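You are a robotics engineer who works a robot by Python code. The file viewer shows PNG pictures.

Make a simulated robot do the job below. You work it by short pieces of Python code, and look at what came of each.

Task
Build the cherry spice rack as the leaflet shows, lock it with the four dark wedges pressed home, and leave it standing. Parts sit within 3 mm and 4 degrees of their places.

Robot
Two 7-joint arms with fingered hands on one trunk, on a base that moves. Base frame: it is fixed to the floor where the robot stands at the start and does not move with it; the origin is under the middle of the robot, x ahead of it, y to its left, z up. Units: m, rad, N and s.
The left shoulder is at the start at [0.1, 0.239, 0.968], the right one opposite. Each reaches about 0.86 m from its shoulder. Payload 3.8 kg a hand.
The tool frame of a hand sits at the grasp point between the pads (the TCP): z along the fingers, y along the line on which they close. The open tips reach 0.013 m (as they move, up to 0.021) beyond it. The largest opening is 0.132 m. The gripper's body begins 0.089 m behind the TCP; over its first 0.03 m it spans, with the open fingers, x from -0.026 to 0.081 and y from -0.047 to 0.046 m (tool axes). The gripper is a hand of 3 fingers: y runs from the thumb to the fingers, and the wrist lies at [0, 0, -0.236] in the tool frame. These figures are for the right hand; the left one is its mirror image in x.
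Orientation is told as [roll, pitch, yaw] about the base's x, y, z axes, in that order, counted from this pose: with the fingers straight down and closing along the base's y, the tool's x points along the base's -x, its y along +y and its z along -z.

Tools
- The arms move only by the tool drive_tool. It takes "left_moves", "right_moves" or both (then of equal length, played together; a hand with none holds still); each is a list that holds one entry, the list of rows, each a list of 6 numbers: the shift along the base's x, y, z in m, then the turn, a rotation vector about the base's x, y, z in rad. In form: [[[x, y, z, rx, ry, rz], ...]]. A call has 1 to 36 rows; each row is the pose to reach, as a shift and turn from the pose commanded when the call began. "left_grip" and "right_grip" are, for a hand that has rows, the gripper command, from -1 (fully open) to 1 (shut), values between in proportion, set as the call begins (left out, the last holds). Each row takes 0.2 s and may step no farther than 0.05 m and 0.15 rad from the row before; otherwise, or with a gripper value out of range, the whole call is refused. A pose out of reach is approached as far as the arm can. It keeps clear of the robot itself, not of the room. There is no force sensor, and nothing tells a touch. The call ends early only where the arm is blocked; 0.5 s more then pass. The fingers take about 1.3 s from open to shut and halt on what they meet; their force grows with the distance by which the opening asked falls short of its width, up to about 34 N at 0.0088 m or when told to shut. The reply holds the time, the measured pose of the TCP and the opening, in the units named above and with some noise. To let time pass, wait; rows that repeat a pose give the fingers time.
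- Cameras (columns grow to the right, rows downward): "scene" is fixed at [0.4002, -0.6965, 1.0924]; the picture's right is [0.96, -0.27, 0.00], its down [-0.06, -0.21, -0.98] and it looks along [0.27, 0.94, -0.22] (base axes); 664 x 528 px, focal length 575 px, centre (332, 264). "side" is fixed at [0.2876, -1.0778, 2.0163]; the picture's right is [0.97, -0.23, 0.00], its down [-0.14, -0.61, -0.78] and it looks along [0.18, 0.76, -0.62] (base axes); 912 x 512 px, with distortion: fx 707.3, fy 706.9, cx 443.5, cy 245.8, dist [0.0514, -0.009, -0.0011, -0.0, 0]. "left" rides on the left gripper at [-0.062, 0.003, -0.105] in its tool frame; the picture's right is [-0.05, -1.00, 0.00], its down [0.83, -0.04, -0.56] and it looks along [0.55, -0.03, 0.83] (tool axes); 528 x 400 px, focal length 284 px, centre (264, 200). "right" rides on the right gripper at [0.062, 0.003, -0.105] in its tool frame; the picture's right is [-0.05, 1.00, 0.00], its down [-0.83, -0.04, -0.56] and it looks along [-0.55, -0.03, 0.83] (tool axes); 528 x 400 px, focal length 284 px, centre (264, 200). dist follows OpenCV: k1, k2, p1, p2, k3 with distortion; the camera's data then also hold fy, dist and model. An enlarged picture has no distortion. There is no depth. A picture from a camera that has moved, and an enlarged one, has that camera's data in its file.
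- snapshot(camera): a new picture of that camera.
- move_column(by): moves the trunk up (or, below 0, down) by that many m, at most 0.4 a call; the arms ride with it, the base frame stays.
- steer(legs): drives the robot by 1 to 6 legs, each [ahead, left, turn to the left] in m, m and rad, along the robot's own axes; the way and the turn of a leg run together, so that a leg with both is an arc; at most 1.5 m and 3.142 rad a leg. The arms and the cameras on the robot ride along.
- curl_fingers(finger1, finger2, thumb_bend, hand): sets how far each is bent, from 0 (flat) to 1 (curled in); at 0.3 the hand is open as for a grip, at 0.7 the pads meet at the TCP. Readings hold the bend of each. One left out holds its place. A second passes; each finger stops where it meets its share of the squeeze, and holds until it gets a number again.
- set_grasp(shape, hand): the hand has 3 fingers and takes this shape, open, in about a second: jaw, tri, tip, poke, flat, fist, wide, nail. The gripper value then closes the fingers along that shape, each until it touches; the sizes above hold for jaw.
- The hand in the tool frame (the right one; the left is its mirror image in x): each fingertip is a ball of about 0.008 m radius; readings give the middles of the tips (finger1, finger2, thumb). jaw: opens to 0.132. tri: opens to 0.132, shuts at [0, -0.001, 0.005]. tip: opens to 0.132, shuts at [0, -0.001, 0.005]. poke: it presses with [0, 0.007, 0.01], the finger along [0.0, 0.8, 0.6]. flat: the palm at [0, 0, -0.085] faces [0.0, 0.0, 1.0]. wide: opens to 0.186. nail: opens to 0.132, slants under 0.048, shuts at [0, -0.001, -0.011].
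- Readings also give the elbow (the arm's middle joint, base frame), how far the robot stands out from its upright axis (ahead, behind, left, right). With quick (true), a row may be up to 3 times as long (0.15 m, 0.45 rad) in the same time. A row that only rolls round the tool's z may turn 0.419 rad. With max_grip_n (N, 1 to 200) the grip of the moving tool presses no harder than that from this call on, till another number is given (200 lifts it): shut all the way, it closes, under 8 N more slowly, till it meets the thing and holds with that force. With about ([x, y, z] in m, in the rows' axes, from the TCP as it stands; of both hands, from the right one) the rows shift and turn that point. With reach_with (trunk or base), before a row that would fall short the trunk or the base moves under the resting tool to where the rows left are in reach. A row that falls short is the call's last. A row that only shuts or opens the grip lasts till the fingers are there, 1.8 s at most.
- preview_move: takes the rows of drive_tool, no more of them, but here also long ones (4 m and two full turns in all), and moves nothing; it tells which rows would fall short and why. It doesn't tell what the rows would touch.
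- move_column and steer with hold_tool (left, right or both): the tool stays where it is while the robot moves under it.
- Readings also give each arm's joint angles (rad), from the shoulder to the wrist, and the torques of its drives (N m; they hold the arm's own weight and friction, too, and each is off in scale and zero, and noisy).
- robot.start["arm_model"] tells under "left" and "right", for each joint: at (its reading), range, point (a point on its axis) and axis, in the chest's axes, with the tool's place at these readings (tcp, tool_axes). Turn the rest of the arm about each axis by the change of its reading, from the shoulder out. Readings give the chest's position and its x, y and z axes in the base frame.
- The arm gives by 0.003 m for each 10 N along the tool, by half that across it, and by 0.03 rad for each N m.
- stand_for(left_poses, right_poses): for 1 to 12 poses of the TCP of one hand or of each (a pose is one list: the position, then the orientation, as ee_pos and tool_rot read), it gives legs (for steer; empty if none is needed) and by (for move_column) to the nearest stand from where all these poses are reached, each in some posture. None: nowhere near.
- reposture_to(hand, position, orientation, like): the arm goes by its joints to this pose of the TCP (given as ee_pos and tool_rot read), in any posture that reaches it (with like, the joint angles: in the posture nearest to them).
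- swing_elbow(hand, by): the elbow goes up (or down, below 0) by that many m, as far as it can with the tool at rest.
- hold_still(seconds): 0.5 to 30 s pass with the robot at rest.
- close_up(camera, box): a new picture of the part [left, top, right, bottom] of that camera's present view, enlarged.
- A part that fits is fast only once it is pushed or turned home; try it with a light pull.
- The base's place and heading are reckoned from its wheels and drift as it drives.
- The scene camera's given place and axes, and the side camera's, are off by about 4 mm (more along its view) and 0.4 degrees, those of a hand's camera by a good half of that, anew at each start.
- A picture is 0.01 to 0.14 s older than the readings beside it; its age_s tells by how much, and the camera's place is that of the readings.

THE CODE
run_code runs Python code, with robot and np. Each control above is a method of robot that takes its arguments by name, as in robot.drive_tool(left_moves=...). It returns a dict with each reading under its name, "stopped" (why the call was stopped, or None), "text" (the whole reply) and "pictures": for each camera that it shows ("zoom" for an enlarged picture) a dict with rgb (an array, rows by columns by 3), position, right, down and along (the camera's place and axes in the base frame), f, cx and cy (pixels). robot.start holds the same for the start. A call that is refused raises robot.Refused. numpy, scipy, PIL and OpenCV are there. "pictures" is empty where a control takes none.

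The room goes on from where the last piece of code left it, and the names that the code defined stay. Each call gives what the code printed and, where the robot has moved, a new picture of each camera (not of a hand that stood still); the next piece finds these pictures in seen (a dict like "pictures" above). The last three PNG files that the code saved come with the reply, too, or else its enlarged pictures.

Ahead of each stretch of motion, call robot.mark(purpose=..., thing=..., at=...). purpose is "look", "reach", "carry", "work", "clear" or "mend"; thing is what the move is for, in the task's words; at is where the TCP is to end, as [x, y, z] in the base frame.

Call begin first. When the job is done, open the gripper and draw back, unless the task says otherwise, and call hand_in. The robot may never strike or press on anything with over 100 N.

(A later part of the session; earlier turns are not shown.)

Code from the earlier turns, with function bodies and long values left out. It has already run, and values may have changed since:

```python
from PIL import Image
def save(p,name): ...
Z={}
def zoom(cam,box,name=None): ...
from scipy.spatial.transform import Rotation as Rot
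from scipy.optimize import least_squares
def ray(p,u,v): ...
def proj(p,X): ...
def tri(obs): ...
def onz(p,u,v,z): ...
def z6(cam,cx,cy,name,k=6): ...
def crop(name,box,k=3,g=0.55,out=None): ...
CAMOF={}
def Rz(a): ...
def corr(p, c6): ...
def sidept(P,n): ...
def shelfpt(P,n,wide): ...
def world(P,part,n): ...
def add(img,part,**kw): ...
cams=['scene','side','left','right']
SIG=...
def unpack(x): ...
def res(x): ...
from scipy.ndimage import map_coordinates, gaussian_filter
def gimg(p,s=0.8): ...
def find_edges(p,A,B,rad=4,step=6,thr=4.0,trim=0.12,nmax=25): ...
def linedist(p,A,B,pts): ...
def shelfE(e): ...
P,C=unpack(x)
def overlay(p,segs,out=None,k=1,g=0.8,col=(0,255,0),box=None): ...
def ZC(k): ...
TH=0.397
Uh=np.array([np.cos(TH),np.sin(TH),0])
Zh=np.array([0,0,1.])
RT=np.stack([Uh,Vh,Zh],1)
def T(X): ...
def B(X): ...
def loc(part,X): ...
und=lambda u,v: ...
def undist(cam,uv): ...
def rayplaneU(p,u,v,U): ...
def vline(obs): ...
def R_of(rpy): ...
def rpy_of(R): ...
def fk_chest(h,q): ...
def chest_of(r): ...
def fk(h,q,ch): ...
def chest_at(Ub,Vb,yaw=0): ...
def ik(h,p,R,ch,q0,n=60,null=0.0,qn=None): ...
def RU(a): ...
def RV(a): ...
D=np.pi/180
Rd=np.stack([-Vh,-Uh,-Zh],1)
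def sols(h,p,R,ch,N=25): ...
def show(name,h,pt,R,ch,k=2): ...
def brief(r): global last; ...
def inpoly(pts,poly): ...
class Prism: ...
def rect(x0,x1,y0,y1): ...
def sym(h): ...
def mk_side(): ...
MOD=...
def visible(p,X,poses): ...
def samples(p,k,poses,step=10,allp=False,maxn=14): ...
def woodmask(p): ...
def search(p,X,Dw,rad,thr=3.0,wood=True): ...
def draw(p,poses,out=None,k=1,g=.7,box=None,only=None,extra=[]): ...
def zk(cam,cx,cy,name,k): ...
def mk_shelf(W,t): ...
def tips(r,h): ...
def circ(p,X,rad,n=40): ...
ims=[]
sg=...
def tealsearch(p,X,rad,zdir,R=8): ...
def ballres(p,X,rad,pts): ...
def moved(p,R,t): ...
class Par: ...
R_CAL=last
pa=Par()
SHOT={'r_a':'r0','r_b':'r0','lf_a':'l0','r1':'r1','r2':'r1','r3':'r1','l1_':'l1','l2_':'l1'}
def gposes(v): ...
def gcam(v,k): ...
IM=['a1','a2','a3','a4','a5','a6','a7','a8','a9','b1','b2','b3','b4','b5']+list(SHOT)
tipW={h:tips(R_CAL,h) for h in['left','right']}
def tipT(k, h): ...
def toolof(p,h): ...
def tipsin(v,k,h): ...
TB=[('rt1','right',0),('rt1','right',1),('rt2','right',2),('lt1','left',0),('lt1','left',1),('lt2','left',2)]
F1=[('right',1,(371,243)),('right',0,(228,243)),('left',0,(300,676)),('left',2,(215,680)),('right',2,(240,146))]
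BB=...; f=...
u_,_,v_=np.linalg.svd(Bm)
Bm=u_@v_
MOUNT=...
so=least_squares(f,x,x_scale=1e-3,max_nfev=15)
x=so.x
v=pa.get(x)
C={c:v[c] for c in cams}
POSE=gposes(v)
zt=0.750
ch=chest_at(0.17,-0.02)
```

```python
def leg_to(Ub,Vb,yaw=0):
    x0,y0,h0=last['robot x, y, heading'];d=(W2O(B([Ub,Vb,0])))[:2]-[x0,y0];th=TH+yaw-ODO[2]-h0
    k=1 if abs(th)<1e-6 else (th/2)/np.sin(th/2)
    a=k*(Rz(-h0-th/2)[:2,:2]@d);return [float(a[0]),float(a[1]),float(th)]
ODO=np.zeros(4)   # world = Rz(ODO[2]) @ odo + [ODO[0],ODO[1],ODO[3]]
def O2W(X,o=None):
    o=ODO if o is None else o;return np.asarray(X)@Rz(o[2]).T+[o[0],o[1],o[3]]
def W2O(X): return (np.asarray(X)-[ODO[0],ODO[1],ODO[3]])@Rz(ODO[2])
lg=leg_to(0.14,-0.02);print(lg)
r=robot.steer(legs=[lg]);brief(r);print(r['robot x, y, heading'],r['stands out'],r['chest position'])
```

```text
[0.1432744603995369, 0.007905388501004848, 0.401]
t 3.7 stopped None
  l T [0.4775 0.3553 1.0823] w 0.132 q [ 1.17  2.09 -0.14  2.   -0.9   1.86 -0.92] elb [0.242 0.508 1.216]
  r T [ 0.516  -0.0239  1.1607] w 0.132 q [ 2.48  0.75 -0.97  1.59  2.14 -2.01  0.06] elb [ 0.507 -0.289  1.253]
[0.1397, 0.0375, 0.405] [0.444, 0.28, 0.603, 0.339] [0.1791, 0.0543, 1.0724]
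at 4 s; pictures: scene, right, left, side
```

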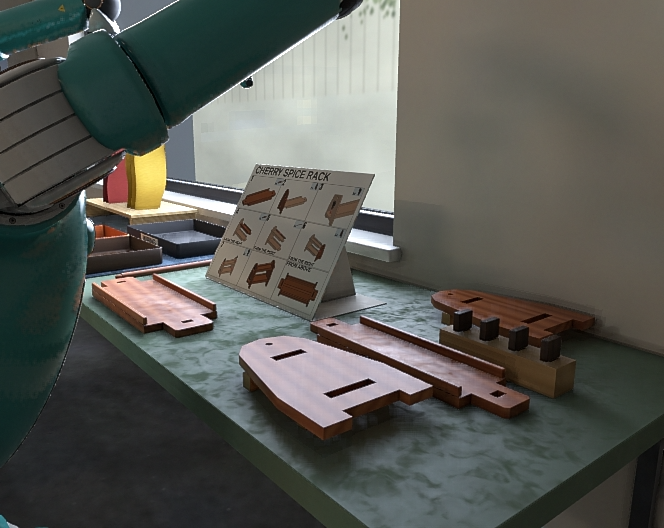

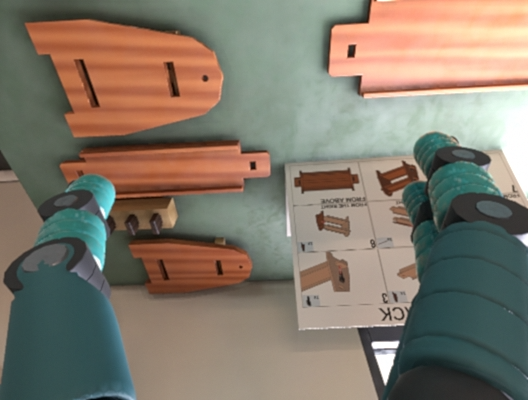

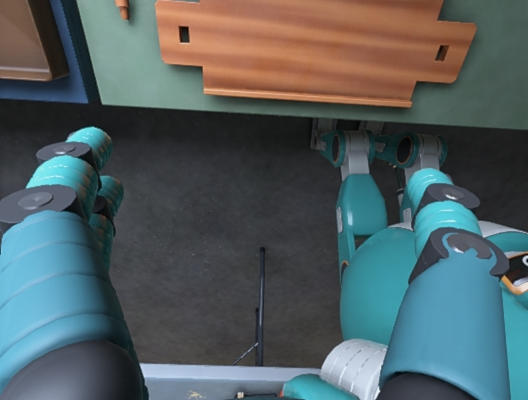

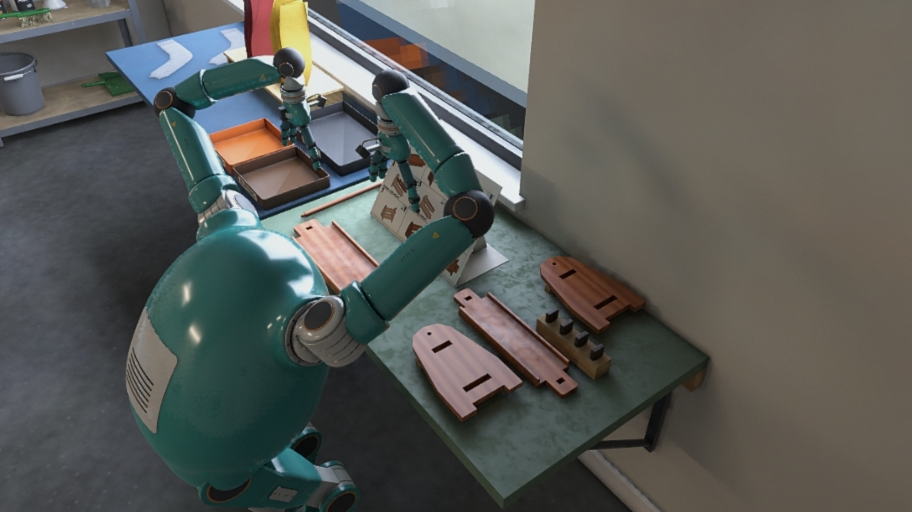

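```python
MY=np.array([[1,0,0],[0,0,1],[0,-1,0.]])  # prism z -> local y
class Cyl(Prism):
    def __init__(s,r,y0,y1,ends=(True,True)):
        super().__init__([[(r*.93*np.cos(a),r*.93*np.sin(a)) for a in np.arange(12)*np.pi/6]],y0,y1,True,MY);s.r=r;s.ends=ends;s.o=None
    def edges(s):
        o=s.o@s.M;d=np.hypot(o[0],o[1]);a0=np.arctan2(o[1],o[0]);da=np.arccos(min(1,s.r/d));E=[]
        pt=lambda a,z:s.M@np.array([s.r*np.cos(a),s.r*np.sin(a),z])
        for a in(a0+da,a0-da):E.append((pt(a,s.z0),pt(a,s.z1)))
        for z,e in zip((s.z0,s.z1),s.ends):
            if e:E+=[(pt(a,z),pt(a+np.pi/8,z)) for a in np.arange(16)*np.pi/8]
        return E
_samples=samples
def samples(p,k,poses,**kw):
    R,t=poses[k]
    for pr in MOD[k]:pr.o=(p['position']-t)@R
    return _samples(p,k,poses,**kw)
MOD['rod']=[Cyl(.008,-.15,.15),Cyl(.005,.15,.162,(False,False)),Cyl(.005,-.162,-.15,(False,False))]
NSHOT=[0]
def stamp(p,cam):
    p['cam']=cam;p['odo']=ODO.copy()
    if cam in('left','right'):p['shot']=cam+str(np.round(p['position'],4))
    return p
def zk(cam,cx,cy,name,k):
    p=stamp(z6(cam,cx,cy,None,k),cam);Z[name]=p;CAMOF[name]=cam;return name
SH={}
def wcam(k,v=None):
    p=Z[k] if isinstance(k,str) else k;v=v or {};cam=p['cam'];q=corr(p,C[cam]+v.get(cam,0))
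    if cam in('left','right'):
        q=corr(q,v.get(p['shot'],SH.get(p['shot'],np.zeros(6))));o=p['odo']+v.get('odo',0);q=moved(q,Rz(o[2]),np.array([o[0],o[1],o[3]]))
    return q
FULL={}
def full(cam):
    r=robot.snapshot(camera=cam);p=stamp(r['pictures'][cam],cam);FULL[cam]=p;return p
def pix(cam,X):
    q=wcam(FULL[cam]);uv=proj(q,X)[0]
    if cam=='side':
        n=(uv-[q['cx'],q['cy']])/q['f'];r2=n@n;uv=n*(1+.0514*r2-.009*r2*r2)*q['f']+[q['cx'],q['cy']]
    return uv
def zat(cam,X,name,k=6):
    u=pix(cam,X);return zk(cam,u[0],u[1],name,k)
def fulls(cs=('scene','side','left','right')):
    for c in cs:full(c)
def pdelta(P_,d): return (Rot.from_rotvec(RT@d[3:]).as_matrix()@P_[0],P_[1]+RT@d[:3])
def fit(imgs,free={},use=None,odo=None,rads=(8,4,2),camsig=0.0,shot=(.0006,.0015),verbose=True,extra=None,masks={},thr=3.0,step=12):
    global ODO
    pa=Par();base=dict(POSE)
    for k,s_ in free.items():pa.add(k,np.zeros(6),np.array(s_ if len(s_)==6 else [s_[0]]*3+[s_[1]]*3))
    for k in imgs:
        p=Z[k]
        if 'shot' in p and p['shot'] not in pa.ix:pa.add(p['shot'],SH.get(p['shot'],np.zeros(6)),np.array([shot[0]]*3+[shot[1]]*3))
        if camsig and p['cam'] not in pa.ix:pa.add(p['cam'],np.zeros(6),np.array([.001]*3+[.001]*3)*camsig)
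    if odo is not None:pa.add('odo',np.zeros(4),np.array(odo))
    x=np.array(pa.x);use=use or [k for k in POSE if k!='blk']
    PS=lambda v:{k:(pdelta(base[k],v[k]) if k in free else base[k]) for k in base}
    for rad in rads:
        v=pa.get(x);ps=PS(v);DD=[]
        for k in imgs:
            p=wcam(k,v)
            for part in use:
                X,Dl,_=samples(p,part,ps,step=step,maxn=10)
                if len(X)==0:continue
                R,t=ps[part];m,n,ok=search(p,X@R.T+t,Dl@R.T,rad,thr,wood=not part.startswith('k'))
                for bx in masks.get(k,[]):ok&=~((m[:,0]>bx[0])&(m[:,0]<bx[2])&(m[:,1]>bx[1])&(m[:,1]<bx[3]))
                if ok.sum()>2:DD.append((k,part,X[ok],m[ok],n[ok]))
        sc=max(.7,rad/3)
        def f(x,raw=False):
            v=pa.get(x);ps=PS(v);cc={k:wcam(k,v) for k in imgs}
            rs=[((proj(cc[k],X@ps[part][0].T+ps[part][1])-m)*n).sum(1) for k,part,X,m,n in DD]
            if raw:return rs
            r=np.concatenate(rs);r=np.sign(r)*np.sqrt(np.log1p((r/sc)**2))*.7
            return np.r_[r,(x-pa.mu)/pa.sig,extra(ps) if extra else []]
        so=least_squares(f,x,x_scale=1e-3,max_nfev=12);x=so.x
    v=pa.get(x);ps=PS(v);sd=pa.get(np.sqrt(np.diag(np.linalg.inv(so.jac.T@so.jac))))
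    for k in free:
        POSE[k]=ps[k]
        if verbose:print(' ',k,'moved',(v[k][:3]*1e3).round(2),(v[k][3:]/D).round(2),'sd',(sd[k][:3]*1e3).round(2),(sd[k][3:]/D).round(2))
    for k in imgs:
        if 'shot' in Z[k]:SH[Z[k]['shot']]=v[Z[k]['shot']]
    if odo is not None:
        ODO=ODO+v['odo']
        for p in [Z[k] for k in imgs]+list(FULL.values()):p['odo']=ODO.copy()
        print('  ODO',ODO,'sd',sd['odo'])
    if verbose:
        print('  pts',[(d[0],d[1],len(r),int((np.abs(r)<1).sum())) for d,r in zip(DD,f(x,True))])
        print('  cam',{k:(a*1e3).round(1).tolist() for k,a in v.items() if k not in free and k!='odo'})
    fit.v=v;fit.DD=DD
fulls()
ims=[zk('right',130,80,'r4',2.2),zk('right',400,70,'r5',2.5),zk('right',190,220,'r6',3),zk('left',210,60,'l3_',3),zk('left',400,70,'l4_',3)]
fit(ims,odo=[.01,.01,.02,.001],rads=(14,8,4,2))
draw(wcam('r4'),POSE,'o1.png',2);draw(wcam('l3_'),POSE,'o2.png',2);draw(wcam('r6'),POSE,'o3.png',2);
```

```text
ODO [-0.0019  0.0003 -0.0036  0.0009] sd [0.0006 0.0007 0.001  0.0004]
  pts [('r4', 's1', 141, 16), ('r4', 'n', 39, 5), ('r5', 'w', 57, 23), ('r6', 's2', 95, 12), ('r6', 'n', 23, 0), ('l3_', 'w', 44, 24), ('l4_', 'w', 54, 1)]
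  cam {'right[0.4262 0.1553 1.2654]': [-0.0, -0.2, -0.2, -0.2, 0.8, -2.4], 'left[0.3595 0.5393 1.188 ]': [-0.0, -0.1, -0.4, 0.7, -0.1, 2.1]}
at 4 s; pictures: o1.png, o2.png, o3.png
```

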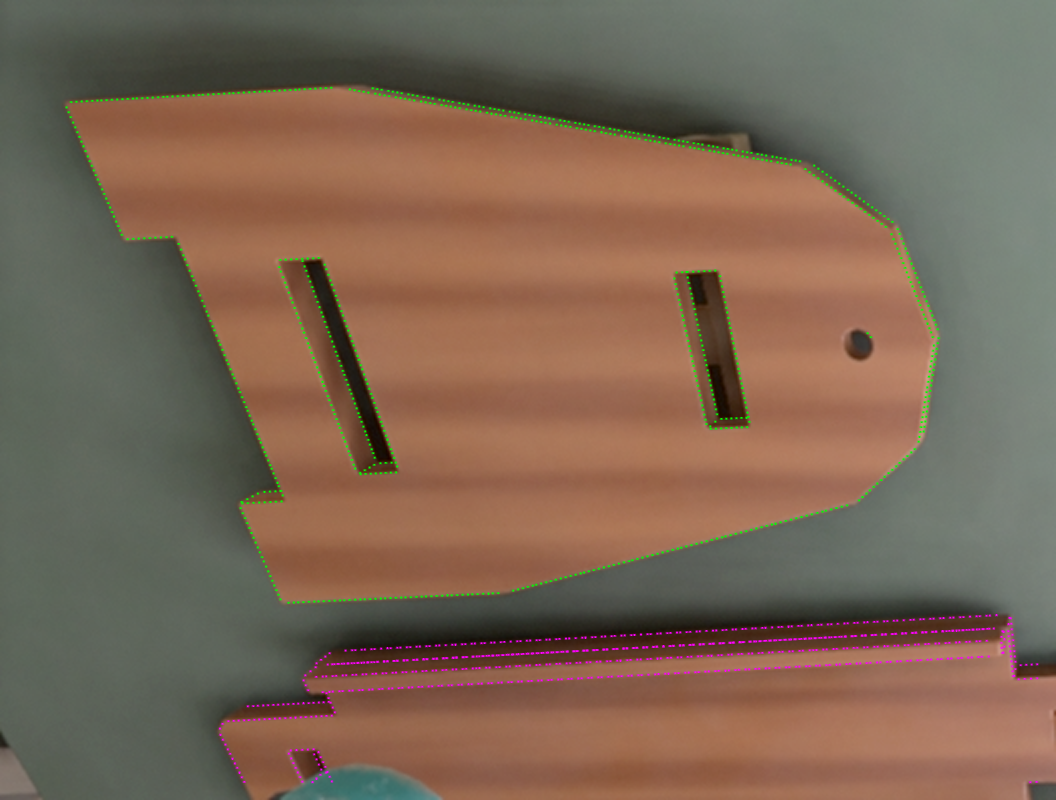

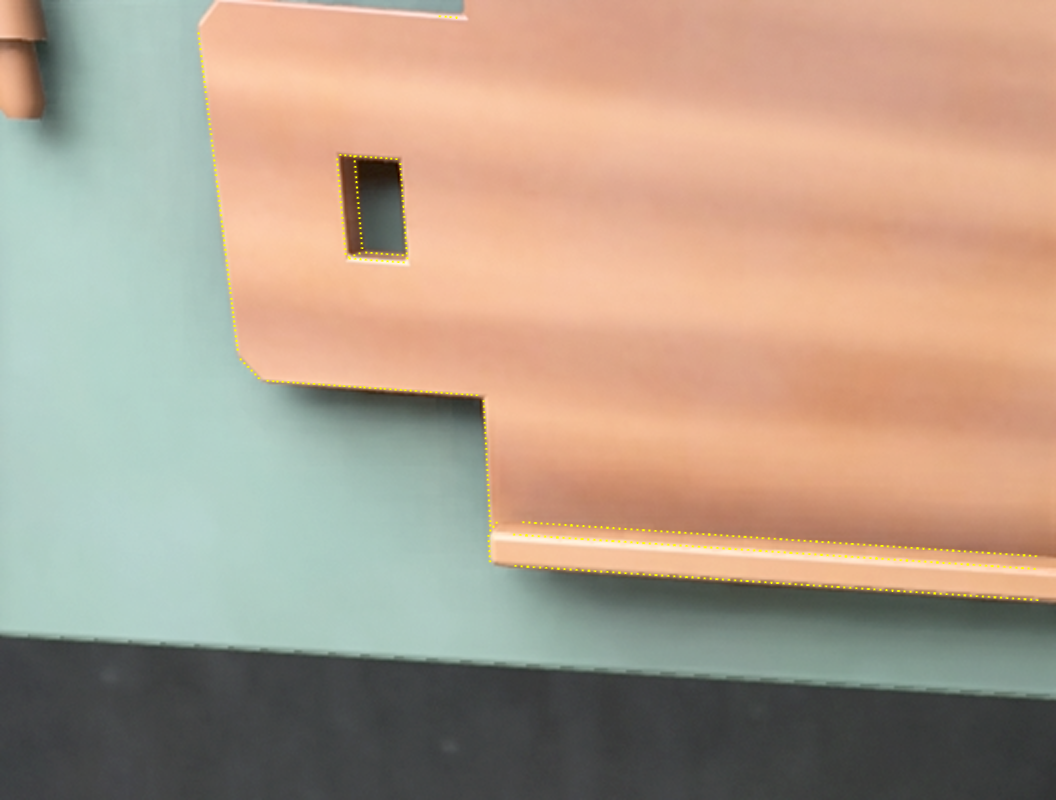

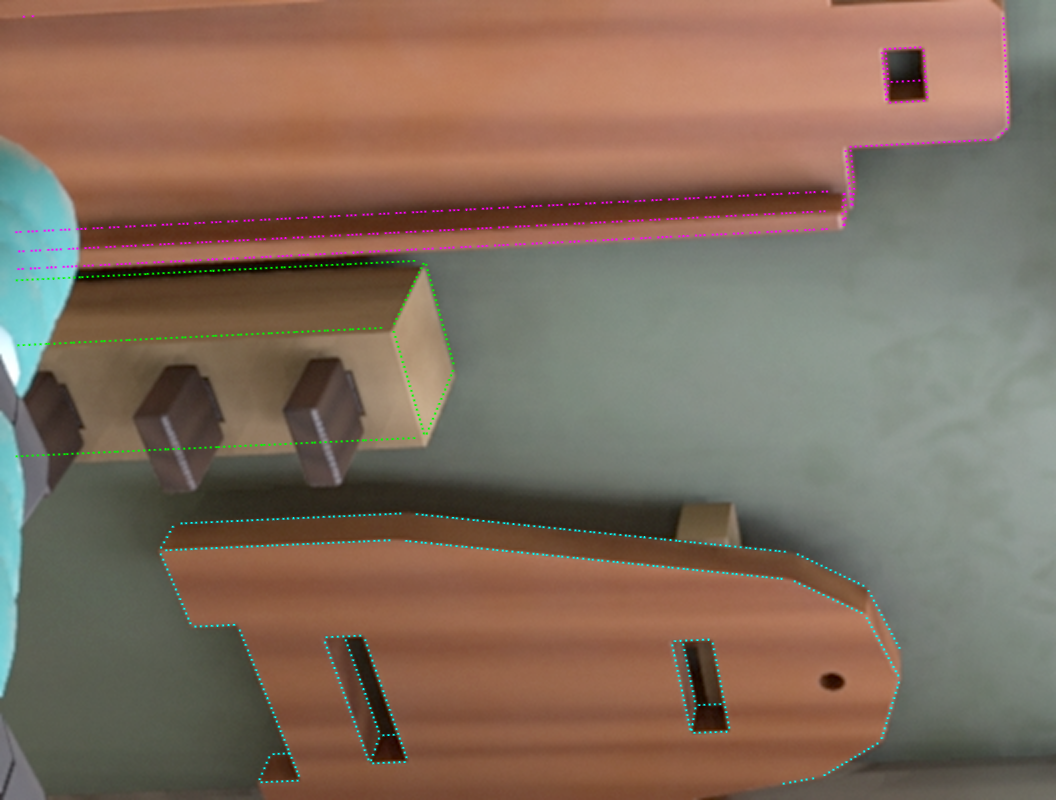

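```python
import inspect
_fit=fit
from scipy.interpolate import PchipInterpolator
from scipy.spatial.transform import Slerp
CMD={}
def meas(h,r=None):
    r=r or last;return R_of(r[h+'_tool_rot']),np.array(r[h+'_ee_pos'])
def measW(h,r=None):
    R,p=meas(h,r);return Rz(ODO[2])@R,O2W(p)
def sync(hs=('left','right')):
    for h in hs:CMD[h]=meas(h)
def cmdW(h): return Rz(ODO[2])@CMD[h][0],O2W(CMD[h][1])
def dense(start,wps,N=400):
    Rs=[start[0]]+[w[0] for w in wps];ps=np.array([start[1]]+[w[1] for w in wps])
    d=[max(np.linalg.norm(ps[i+1]-ps[i])/.05,Rot.from_matrix(Rs[i+1]@Rs[i].T).magnitude()/.15,1e-3) for i in range(len(wps))]
    s=np.r_[0,np.cumsum(d)];u=np.linspace(0,s[-1],N)
    pp=PchipInterpolator(s,ps)(u) if len(wps)>1 else ps[0]+np.outer(u/s[-1],ps[1]-ps[0])
    RR=Slerp(s,Rot.from_matrix(np.array(Rs)))(u)
    c=np.r_[0,np.cumsum(np.maximum(np.linalg.norm(np.diff(pp,axis=0),axis=1)/.05,(RR[1:]*RR[:-1].inv()).magnitude()/.15))]
    return c+np.linspace(0,1e-6,N),pp,RR
def ease(n):
    w=np.ones(n)
    if n>=4:w[0]=w[-1]=.45
    if n>=8:w[0]=w[-1]=.35;w[1]=w[-2]=.72
    return np.cumsum(w)/w.sum()
def plan(left=None,right=None,n=None,speed=.85):
    dd={h:dense(CMD[h],[(Rz(-ODO[2])@R,W2O(p)) for R,p in w]) for h,w in(('left',left),('right',right)) if w}
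    L=max(d[0][-1] for d in dd.values());m=1
    while L*np.diff(np.r_[0,ease(m)]).max()>speed:m+=1
    m=max(m,n or 1);out={}
    for h,(c,pp,RR) in dd.items():
        u=ease(m)*c[-1];p=np.stack([np.interp(u,c,pp[:,k]) for k in range(3)],1);R=Slerp(c,RR)(u.clip(0,c[-1]))
        out[h]=(R,p)
    return out
def rows_of(h,R,p): return np.hstack([p-CMD[h][1],(R*Rot.from_matrix(CMD[h][0]).inv()).as_rotvec()])
def prev(pl):
    r=robot.preview_move(**{h+'_moves':[rows_of(h,*a).tolist()] for h,a in pl.items()});print(len(list(pl.values())[0][1]),'rows:',r['text'].split('\n')[0] if 'every row' in r['text'] else r['text']);return 'every row is in reach' in r['text']
def sim(pl,every=3):
    for h,(R,p) in pl.items():
        q=np.array(last[h+'_joint angles']);ch=chest_of(last)
        for i in range(len(p)):
            q,e=ik(h,p[i],R[i].as_matrix(),ch,q,null=.03)
            if i%every==0 or i==len(p)-1:print('  ',h[0],i,q.round(2),'elb',T(fk(h,q,ch)[2][3]).round(2),'err %.4f'%e)
def run(pl,lg=None,rg=None,hold=0,**kw):
    a={}
    for h,(R,p) in pl.items():
        rw=rows_of(h,R,p).tolist();a[h+'_moves']=[rw+[rw[-1]]*hold]
    if lg is not None:a['left_grip']=lg
    if rg is not None:a['right_grip']=rg
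    r=robot.drive_tool(**a,**kw);brief(r)
    for h,(R,p) in pl.items():
        CMD[h]=(R[-1].as_matrix(),p[-1]);Rm,pm=meas(h)
        print('  ',h,'lag mm',(T(pm-p[-1])*1e3).round(1),'deg',(T(Rot.from_matrix(Rm@CMD[h][0].T).as_rotvec())/D).round(2))
    if r['stopped']:print(r['text'][:600])
    return r
def go(left=None,right=None,n=None,speed=.85,check=True,**kw):
    pl=plan(left,right,n,speed)
    if check and not prev(pl):raise RuntimeError('out of reach')
    return run(pl,**kw)
robot.set_grasp(shape='wide',hand='left');r=robot.set_grasp(shape='wide',hand='right');brief(r);print(r['left_fingertips'],r['right_fingertips'],r['left_bend'])
sync()
Rw,tw=POSE['w'];Rs1,ts1=POSE['s1']
def about(Rp): return Rp@RT.T
RL=about(Rw)@RU(-20*D)@Rd;RR_=about(Rs1)@RU(-12*D)@Rd
pL=tw.copy();pL[2]=zt+.018;pR=ts1+Rs1@[0,.115,0];pR[2]=zt+.022
pl=plan(left=[(RL,pL-RL[:,2]*.075)],right=[(RR_,pR-RR_[:,2]*.075)]);prev(pl);sim(pl)
```

```text
t 5.5 stopped None
  l T [0.4773 0.3553 1.0826] w 0.1858 q [ 1.17  2.09 -0.14  2.   -0.9   1.86 -0.92] elb [0.244 0.505 1.218]
  r T [ 0.5159 -0.0239  1.161 ] w 0.1859 q [ 2.49  0.75 -0.97  1.59  2.14 -2.01  0.06] elb [ 0.507 -0.289  1.253]
[[-0.0123, 0.1017, -0.0136], [0.0122, 0.1016, -0.0125], [0.0004, -0.1021, -0.0165]] [[0.0121, 0.1015, -0.0122], [-0.0119, 0.1021, -0.0122], [0.0001, -0.1012, -0.015]] [0.02, 0.02, 0.0]
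15 rows: every row is in reach
   l 0 [ 1.15  2.14 -0.18  2.02 -0.87  1.8  -0.91] elb [0.23 0.5  1.23] err 0.0000
   l 3 [ 1.07  2.2  -0.3   2.07 -0.84  1.59 -0.67] elb [0.23 0.49 1.24] err 0.0000
   l 6 [ 0.99  2.19 -0.41  2.12 -0.85  1.4  -0.37] elb [0.24 0.5  1.23] err 0.0000
   l 9 [ 0.9   2.14 -0.5   2.15 -0.88  1.21 -0.07] elb [0.25 0.5  1.22] err 0.0000
   l 12 [ 0.8   2.08 -0.57  2.17 -0.95  1.01  0.25] elb [0.26 0.51 1.2 ] err 0.0000
   l 14 [ 0.76  2.04 -0.59  2.18 -0.98  0.94  0.37] elb [0.27 0.52 1.19] err 0.0000
   r 0 [ 2.5   0.78 -1.02  1.63  2.16 -1.98  0.  ] elb [ 0.51 -0.3   1.26] err 0.0000
   r 3 [ 2.39  0.92 -1.1   1.85  2.15 -1.88 -0.34] elb [ 0.51 -0.35  1.23] err 0.0000
   r 6 [ 2.27  1.05 -1.19  2.04  2.06 -1.79 -0.73] elb [ 0.5  -0.39  1.2 ] err 0.0000
   r 9 [ 2.16  1.16 -1.29  2.18  1.91 -1.71 -1.13] elb [ 0.49 -0.43  1.17] err 0.0000
   r 12 [ 2.03  1.25 -1.42  2.28  1.7  -1.61 -1.53] elb [ 0.48 -0.46  1.14] err 0.0000
   r 14 [ 1.99  1.28 -1.48  2.3   1.61 -1.57 -1.67] elb [ 0.47 -0.47  1.13] err 0.0000
at 6 s; pictures: scene, right, left, side
```

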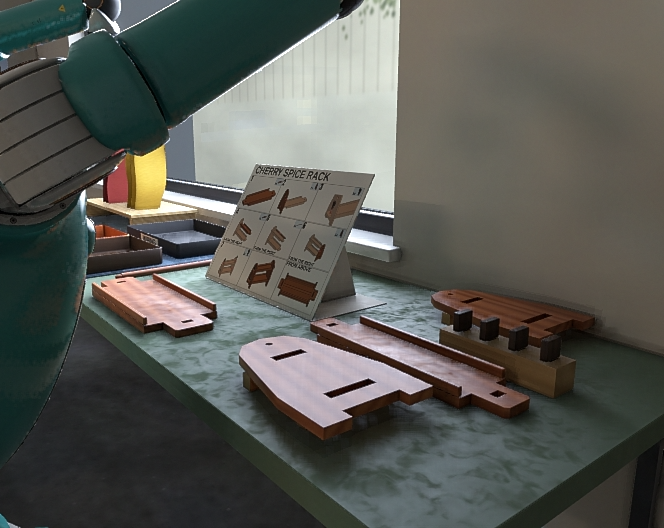

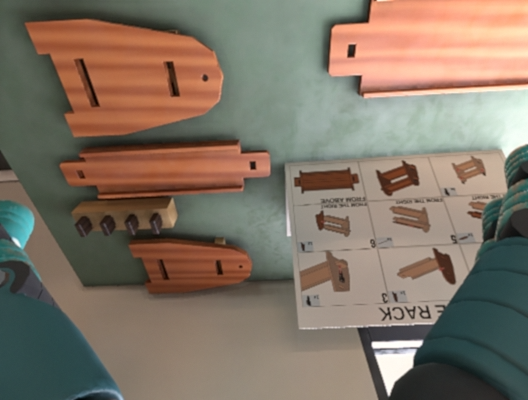

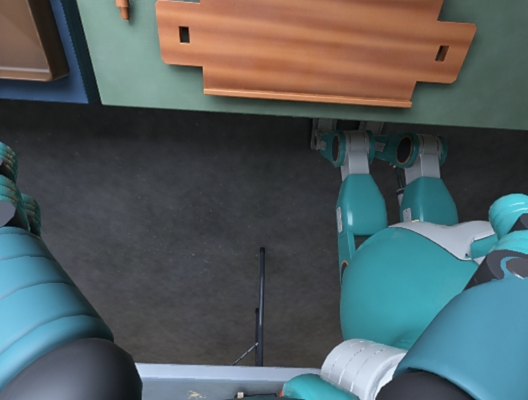

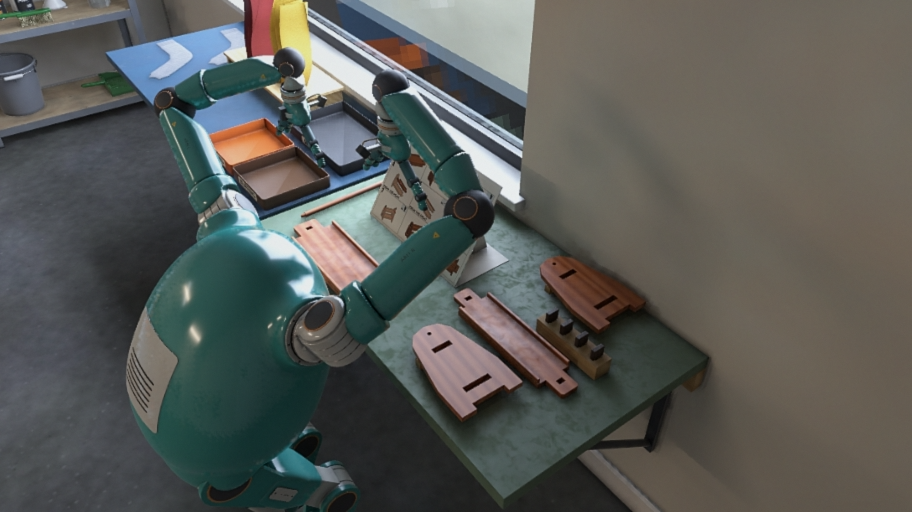

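```python
fulls()
a=onz(wcam(FULL['side']),*undist('side',(303,216)),zt+.008);b=onz(wcam(FULL['side']),*undist('side',(381,186)),zt+.008);print(T(a),T(b))
d=(b-a)/np.linalg.norm(b-a);POSE['rod']=(np.stack([np.cross(d,Zh),d,Zh],1),a+d*.164)
ims=[zat('side',POSE['rod'][1],'q1'),zk('left',122,30,'q2',6),zk('scene',150,272,'q3',6)]
flat=lambda k,z:(lambda ps:[(ps[k][1][2]-z)/1e-4,ps[k][0][2,1]/1e-3])
fit(ims,{'rod':[.01,.01,.001,1e-4,1e-4,.05]},use=['rod'],rads=(10,5,3),extra=flat('rod',zt+.008))
print(T(POSE['rod'][1]),T(POSE['rod'][0][:,1]))
draw(wcam('q2'),POSE,'o1.png',2,only=['rod'])
# wedge frame: origin at the middle of the head's underside, x across, y thickness, z up
WH=dict(w=.015,t=.006,h=.030)
def mk_wedge(): return [Prism([rect(-WH['w'],WH['w'],-WH['t'],WH['t'])],0,WH['h'])]
for i in range(4):
    MOD['k%d'%i]=mk_wedge();POSE['k%d'%i]=(RT.copy(),B([.7995,-.257-.05*i,zt+.044]))
POSE['blk']=(RT.copy(),B([.7995,-.332,zt]))
KS=['k0','k1','k2','k3']
ims=[zk('scene',478,328,'q4',6),zk('scene',535,345,'q5',6),zat('side',B([.8,-.33,.8]),'q6'),zat('right',B([.8,-.33,.8]),'q7',4.5)]
fit(ims,{k:[.004,.004,.003,.03,.03,.03] for k in KS},use=KS,rads=(10,6,3))
for k in KS:print(k,T(POSE[k][1]))
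draw(wcam('q5'),POSE,'o2.png',2,.5,only=KS);draw(wcam('q7'),POSE,'o3.png',2,.5,only=KS);
```

```text
[0.5271 0.535  0.758 ] [0.8032 0.534  0.758 ]
  rod moved [-1.5   1.24  0.02] [ 0.    0.   -0.46] sd [0.39 0.59 0.1 ] [0.01 0.01 0.25]
  pts [('q1', 'rod', 11, 5), ('q2', 'rod', 8, 8), ('q3', 'rod', 12, 10)]
  cam {'left[0.3593 0.5391 1.1883]': [-0.2, 0.0, -0.1, 0.0, -0.6, -0.3]}
[0.6896 0.5357 0.758 ] [ 0.9999 -0.0116 -0.    ]
  k0 moved [-2.15 -1.01 -0.9 ] [ 0.17 -0.1  -1.25] sd [0.33 0.3  0.18] [0.61 0.52 0.54]
  k1 moved [-2.21 -1.12 -1.33] [-0.01  0.15 -0.89] sd [0.31 0.25 0.15] [0.49 0.42 0.45]
  k2 moved [-2.23 -1.1  -1.17] [-0.2   0.26 -1.01] sd [0.32 0.24 0.15] [0.45 0.42 0.34]
  k3 moved [-2.16 -1.21 -0.94] [-0.83  0.12 -0.57] sd [0.33 0.23 0.17] [0.47 0.41 0.38]
  pts [('q4', 'k0', 42, 25), ('q4', 'k1', 44, 29), ('q4', 'k2', 40, 23), ('q5', 'k1', 34, 18), ('q5', 'k2', 40, 24), ('q5', 'k3', 42, 30), ('q6', 'k0', 20, 15), ('q6', 'k1', 23, 18), ('q6', 'k2', 23, 16), ('q6', 'k3', 27, 12), ('q7', 'k0', 27, 16), ('q7', 'k1', 24, 19), ('q7', 'k2', 23, 16), ('q7', 'k3', 24, 15)]
  cam {'right[0.4261 0.1551 1.2657]': [-0.3, 0.3, -0.0, -1.1, -1.5, -0.5]}
k0 [ 0.7973 -0.258   0.7931]
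k1 [ 0.7973 -0.3081  0.7927]
k2 [ 0.7973 -0.3581  0.7928]
k3 [ 0.7973 -0.4082  0.7931]
at 6 s; pictures: o1.png, o2.png, o3.png
```

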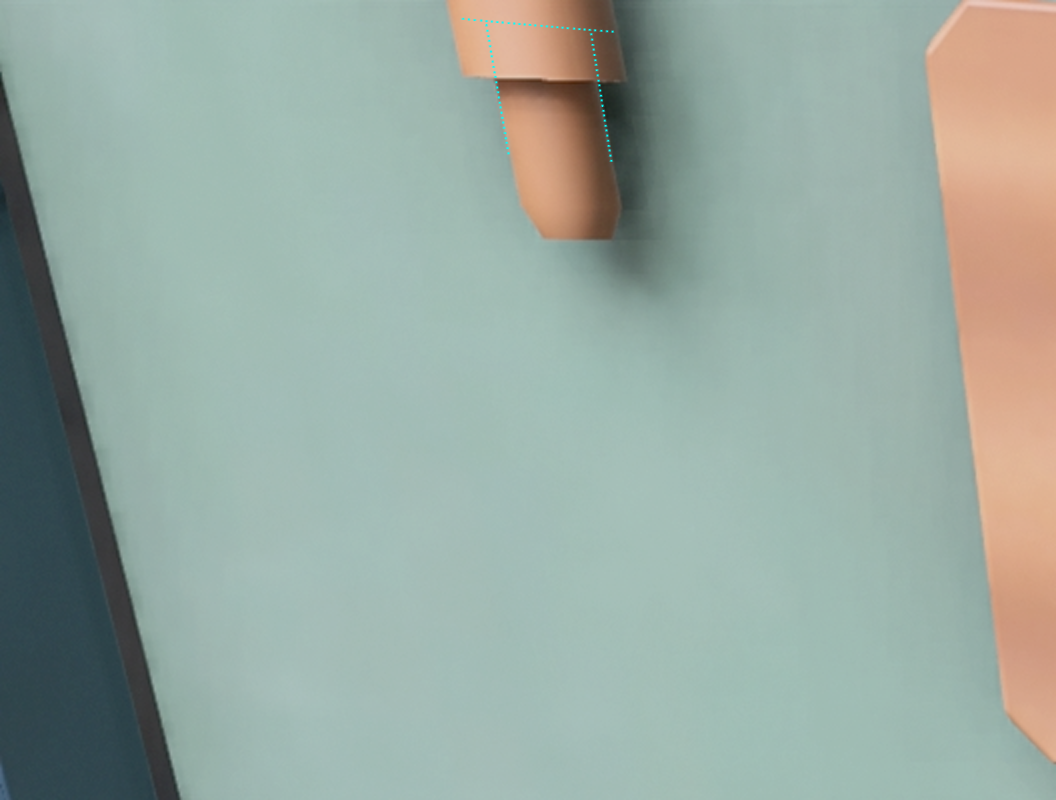

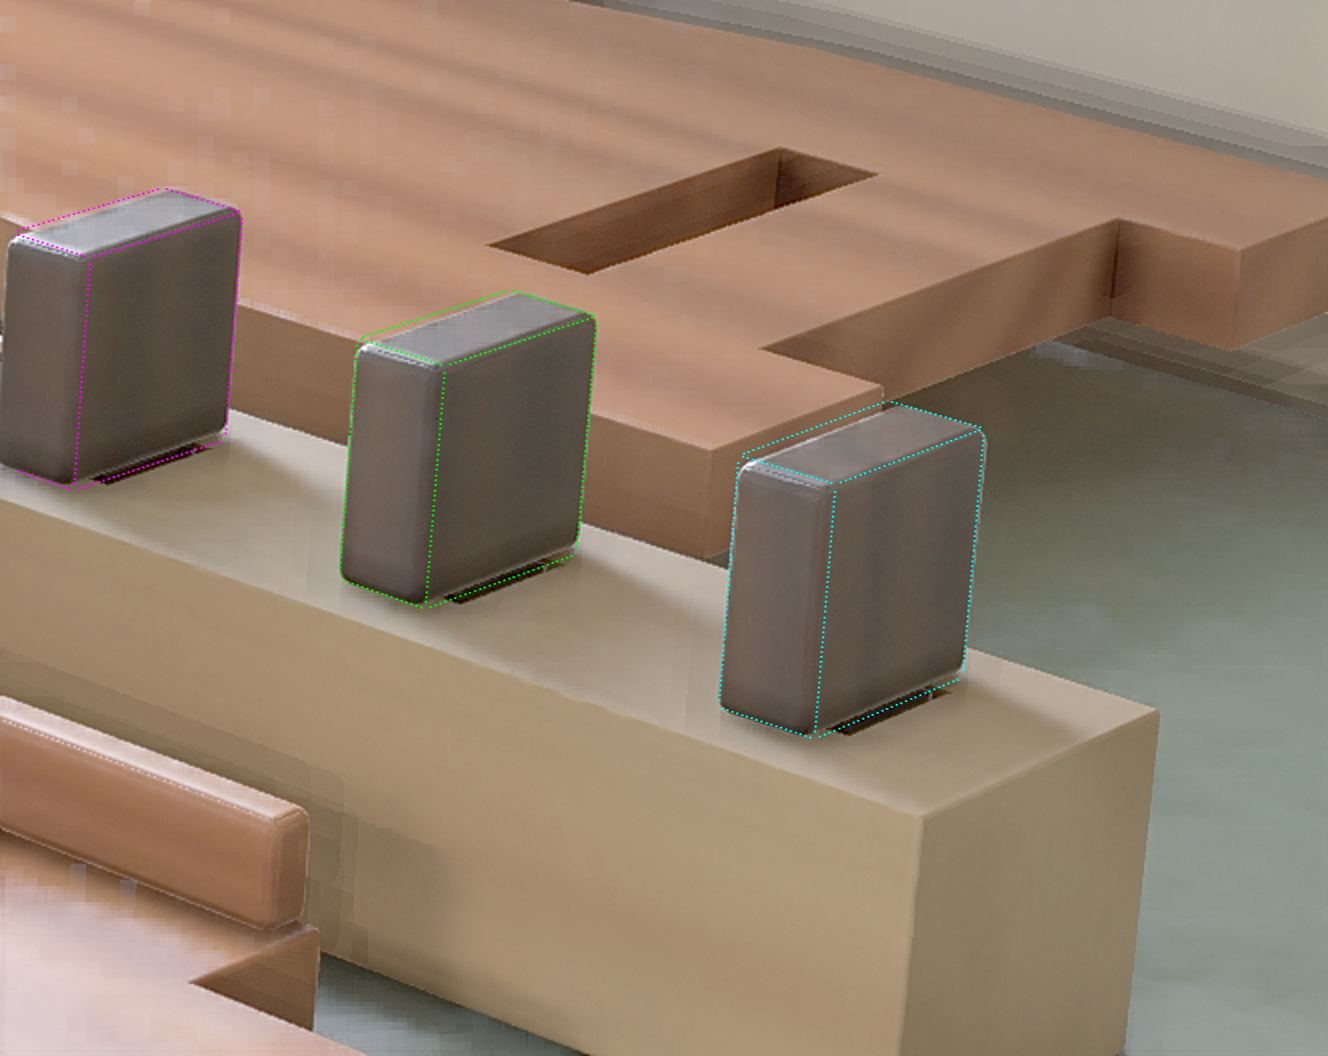

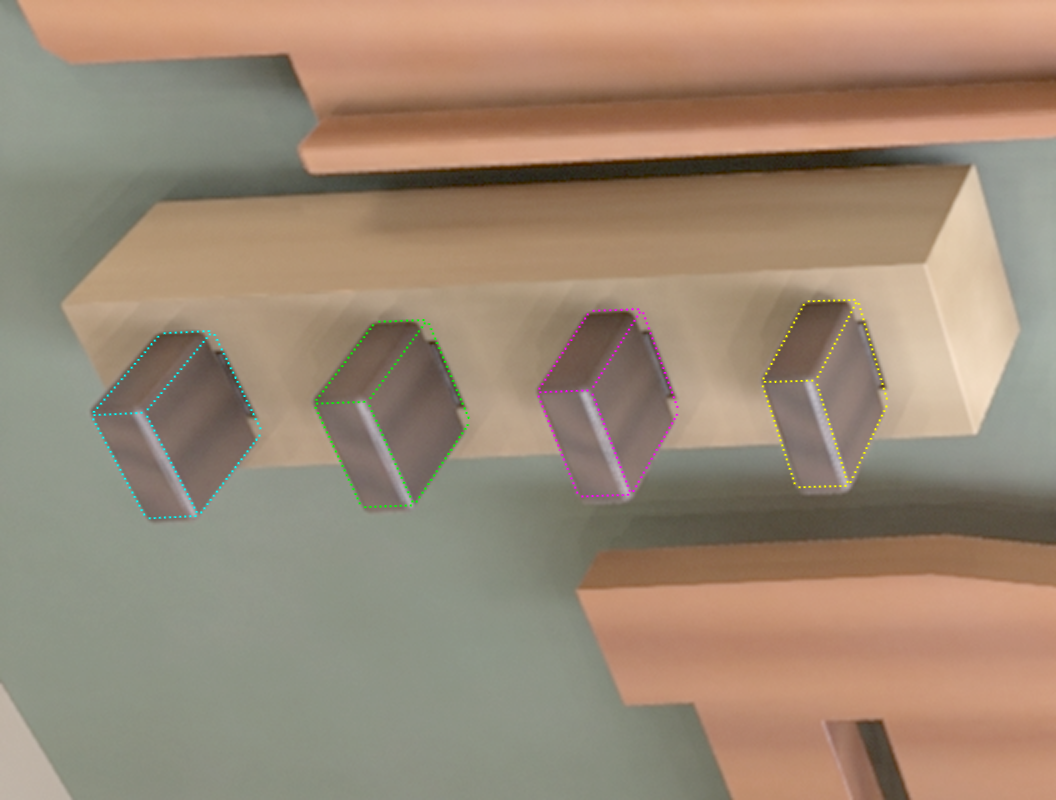

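```python
POSE['rod']=(POSE['rod'][0],POSE['rod'][1]-Uh*.006)
WH['w']=.0158
for k in KS:MOD[k]=mk_wedge()
robot.mark(purpose='reach',thing='lower shelf (left hand) and first side (right hand)',at=list(W2O(pL)))
r=run(pl,lg=-0.88,rg=-0.97);print(r['left_fingertips'],r['right_fingertips'],r['left_bend'],r['trunk travel left (down, up)'])
```

```text
t 9.0 stopped None
  l T [0.5096 0.3141 0.837 ] w 0.1742 q [ 0.74  2.04 -0.56  2.17 -0.98  0.94  0.37] elb [0.271 0.514 1.188]
  r T [ 0.5338 -0.2276  0.8441] w 0.1846 q [ 1.85  1.26 -1.31  2.29  1.59 -1.66 -1.67] elb [ 0.475 -0.468  1.108]
   left lag mm [-0.4 -1.8 -0.5] deg [ 0.    0.   -0.14]
   right lag mm [-0.1  0.4 -0.3] deg [-0.09  0.17  0.08]
[[-0.0122, 0.0959, -0.0092], [0.0123, 0.0961, -0.0091], [-0.0003, -0.0967, -0.0122]] [[0.0124, 0.1013, -0.0109], [-0.0119, 0.1007, -0.0105], [-0.0001, -0.101, -0.0139]] [0.09, 0.09, 0.0] [-0.374, 0.108]
at 9 s; pictures: scene, right, left, side
```

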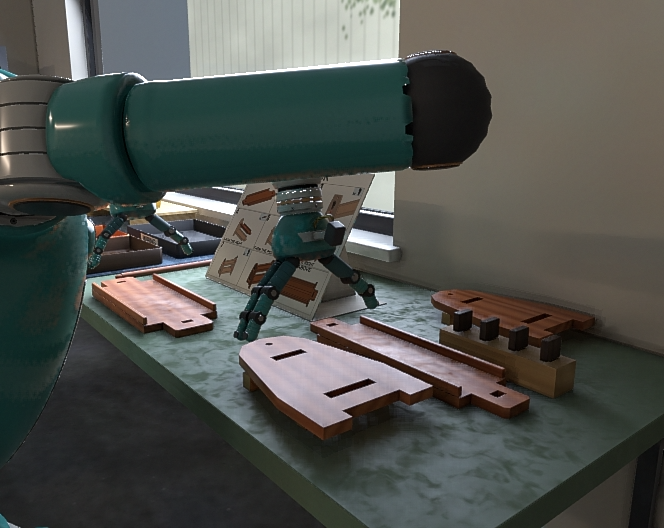

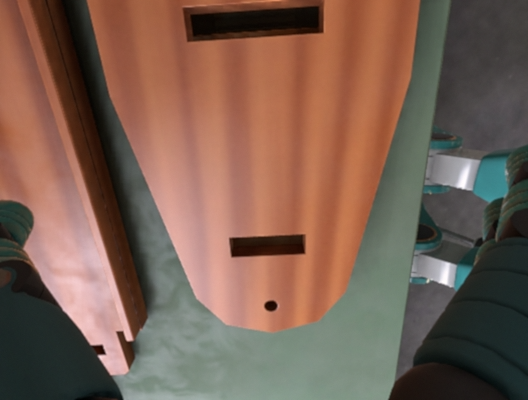

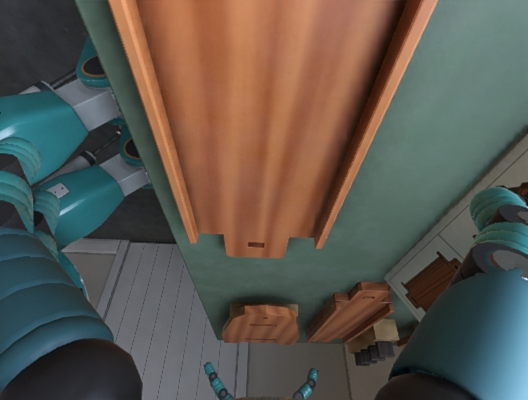

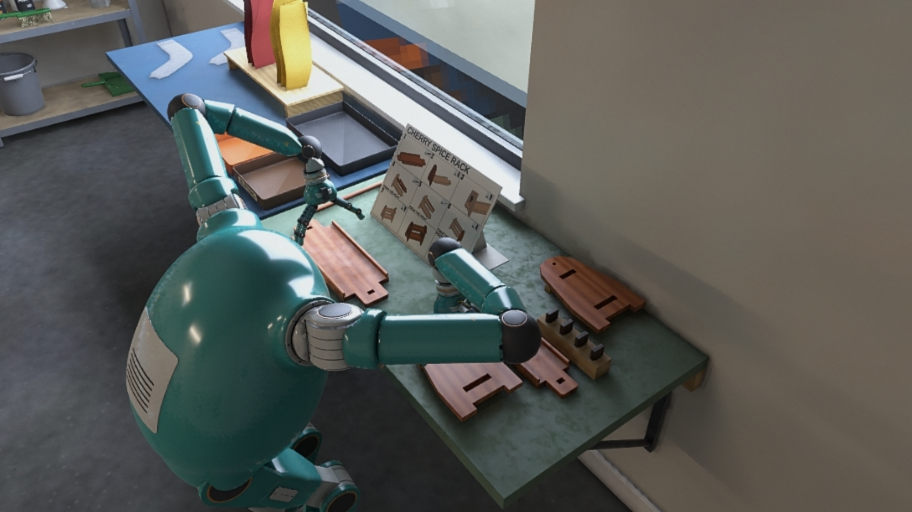

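```python
fulls()
zk('scene',305,290,'h1',3.5);crop('h1',[0,0,664,528],1.6,.5,'o1.png')
zk('left',262,375,'h2',3.5);crop('h2',[0,200,528,400],2,.6,'o2.png')
ims=[zk('right',260,100,'r7',1.6),zk('right',260,270,'r8',2.4),zk('left',258,215,'l5_',3),zk('left',300,325,'l6_',2.8),zk('left',270,100,'l7_',1.5)]
fit(ims,use=['s1','w','n'],rads=(10,5,2),camsig=1.5)
draw(wcam('r7',fit.v),POSE,'o3.png',2);
```

```text
pts [('r7', 's1', 85, 84), ('r7', 'n', 14, 14), ('r8', 's1', 94, 90), ('l5_', 'w', 43, 40), ('l6_', 's1', 81, 79), ('l6_', 'w', 11, 11), ('l6_', 'n', 66, 60), ('l7_', 'w', 20, 19)]
  cam {'right[ 0.5927 -0.0413  0.9596]': [-0.1, 0.1, 0.1, 0.9, -0.2, -0.1], 'right': [-0.8, 0.4, 0.8, 0.9, -0.2, -0.1], 'left[0.3108 0.5731 0.9148]': [-0.1, -0.2, -0.3, -0.6, 2.5, 1.4], 'left': [-0.9, -1.4, -1.7, -0.5, 2.5, 1.4]}
at 9 s; pictures: o1.png, o2.png, o3.png
```

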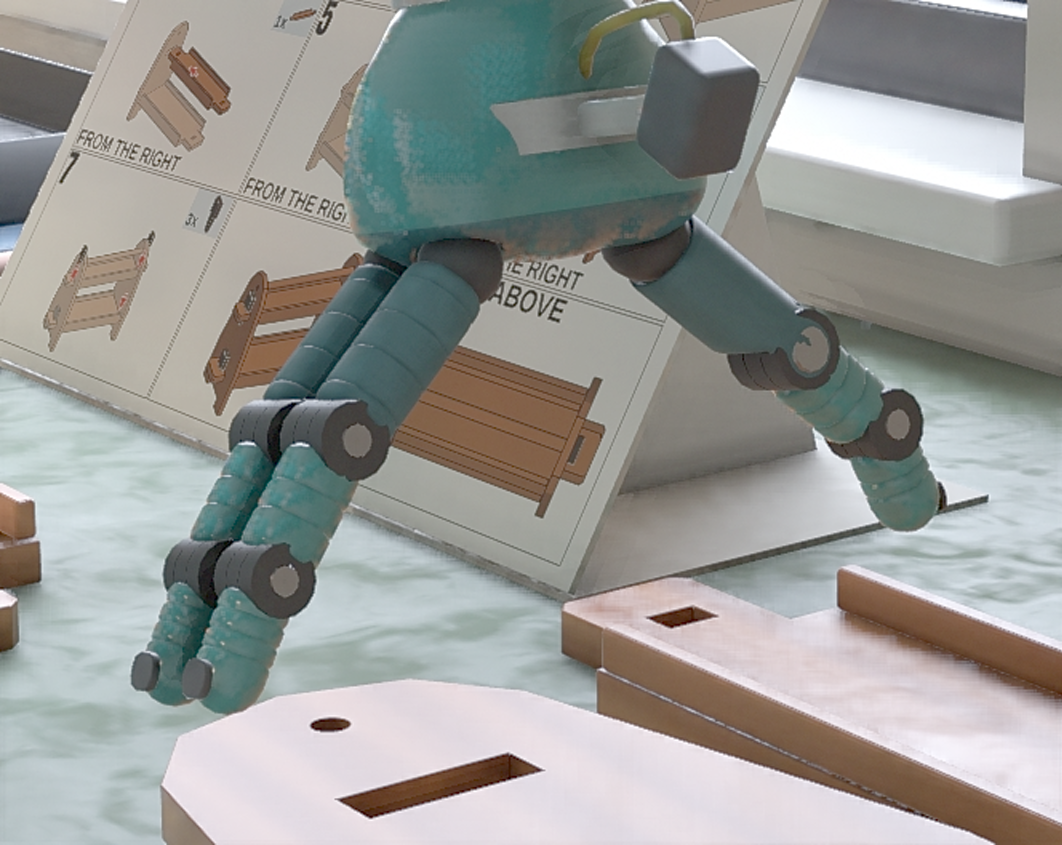

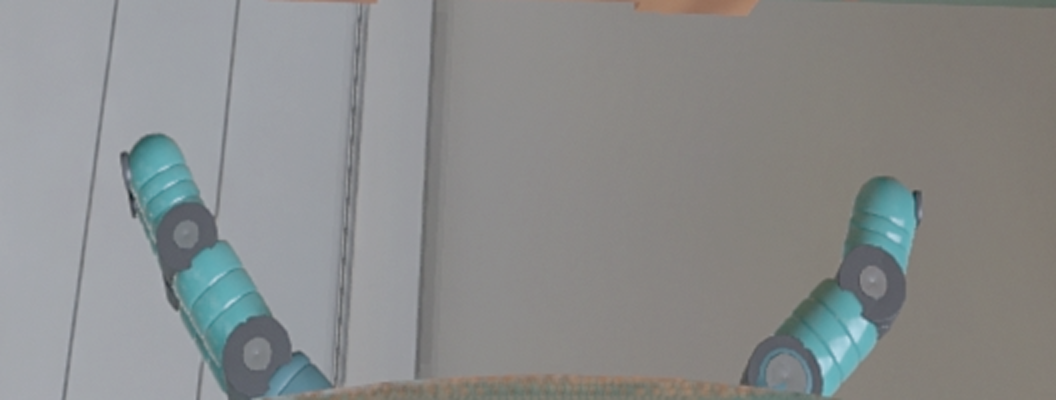

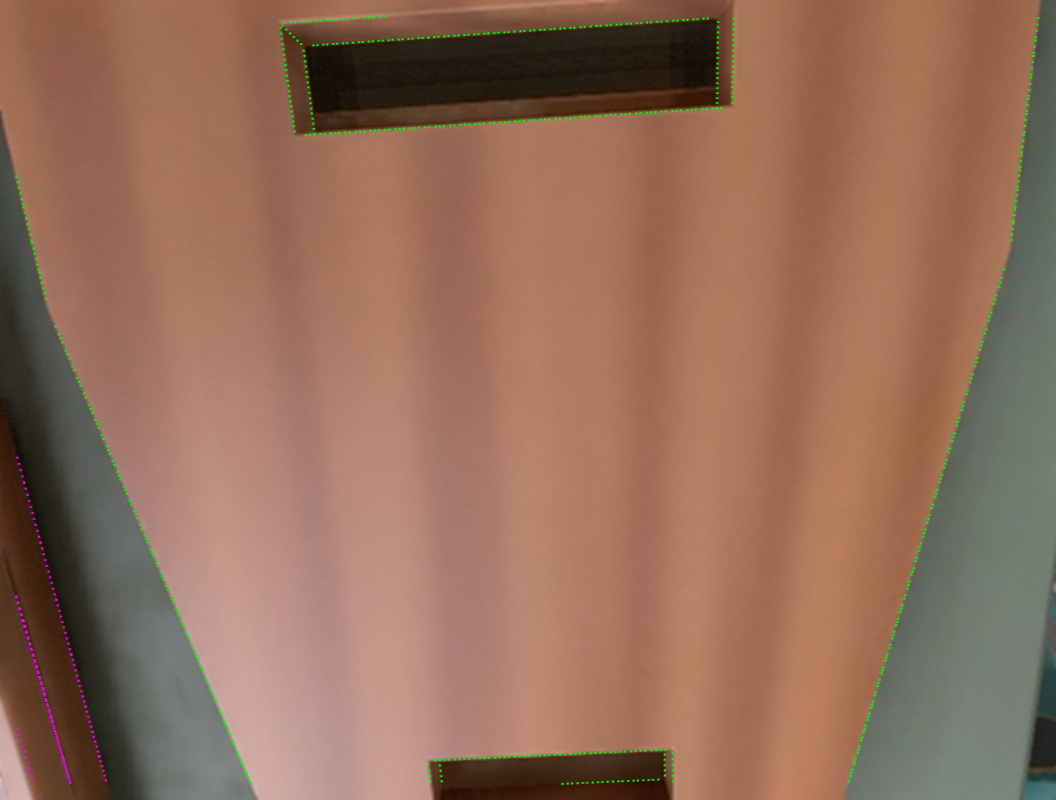

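```python
HIST=[(list(fit.DD),dict(POSE))]
pR[2]=zt+.023
r=go(left=[(RL,pL)],right=[(RR_,pR)],n=5)
pl={h:(Rot.from_matrix([CMD[h][0]]),CMD[h][1][None]) for h in['left','right']}
def grip(lg=None,rg=None,**kw):
    a={}
    for h,g in(('left',lg),('right',rg)):
        if g is not None:a[h+'_moves']=[[[0]*6]];a[h+'_grip']=g
    r=robot.drive_tool(**a,**kw);brief(r)
    for h,g in(('left',lg),('right',rg)):
        if g is not None:print('  ',h,r[h+'_fingertips'],r[h+'_bend'])
    return r
r=grip(1,1)
```

```text
5 rows: every row is in reach
t 10.4 stopped None
  l T [0.511  0.2901 0.7672] w 0.1742 q [ 0.7   1.78 -0.57  2.18 -1.32  0.96  0.58] elb [0.29  0.535 1.106]
  r T [ 0.5334 -0.2444  0.7711] w 0.1846 q [ 1.7   1.25 -1.39  2.27  1.38 -1.57 -1.69] elb [ 0.467 -0.48   1.069]
   left lag mm [ 1.  -0.2  0.1] deg [-0.05 -0.05 -0.29]
   right lag mm [-0.4 -0.9 -1. ] deg [ 0.03  0.06 -0.01]
t 12.5 stopped None
  l T [0.5107 0.2903 0.7675] w 0.1416 q [ 0.7   1.77 -0.57  2.18 -1.32  0.97  0.58] elb [0.292 0.531 1.108]
  r T [ 0.5357 -0.243   0.773 ] w 0.1602 q [ 1.7   1.25 -1.39  2.28  1.38 -1.57 -1.69] elb [ 0.469 -0.476  1.069]
   left [[-0.0126, 0.0782, 0.0017], [0.0116, 0.0764, 0.0033], [0.0002, -0.0751, 0.0032]] [0.27, 0.27, 0.31]
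   right [[0.0119, 0.091, -0.0057], [-0.012, 0.0856, -0.0024], [-0.0003, -0.085, -0.0019]] [0.15, 0.19, 0.1]
at 12 s; pictures: scene, right, left, side
```

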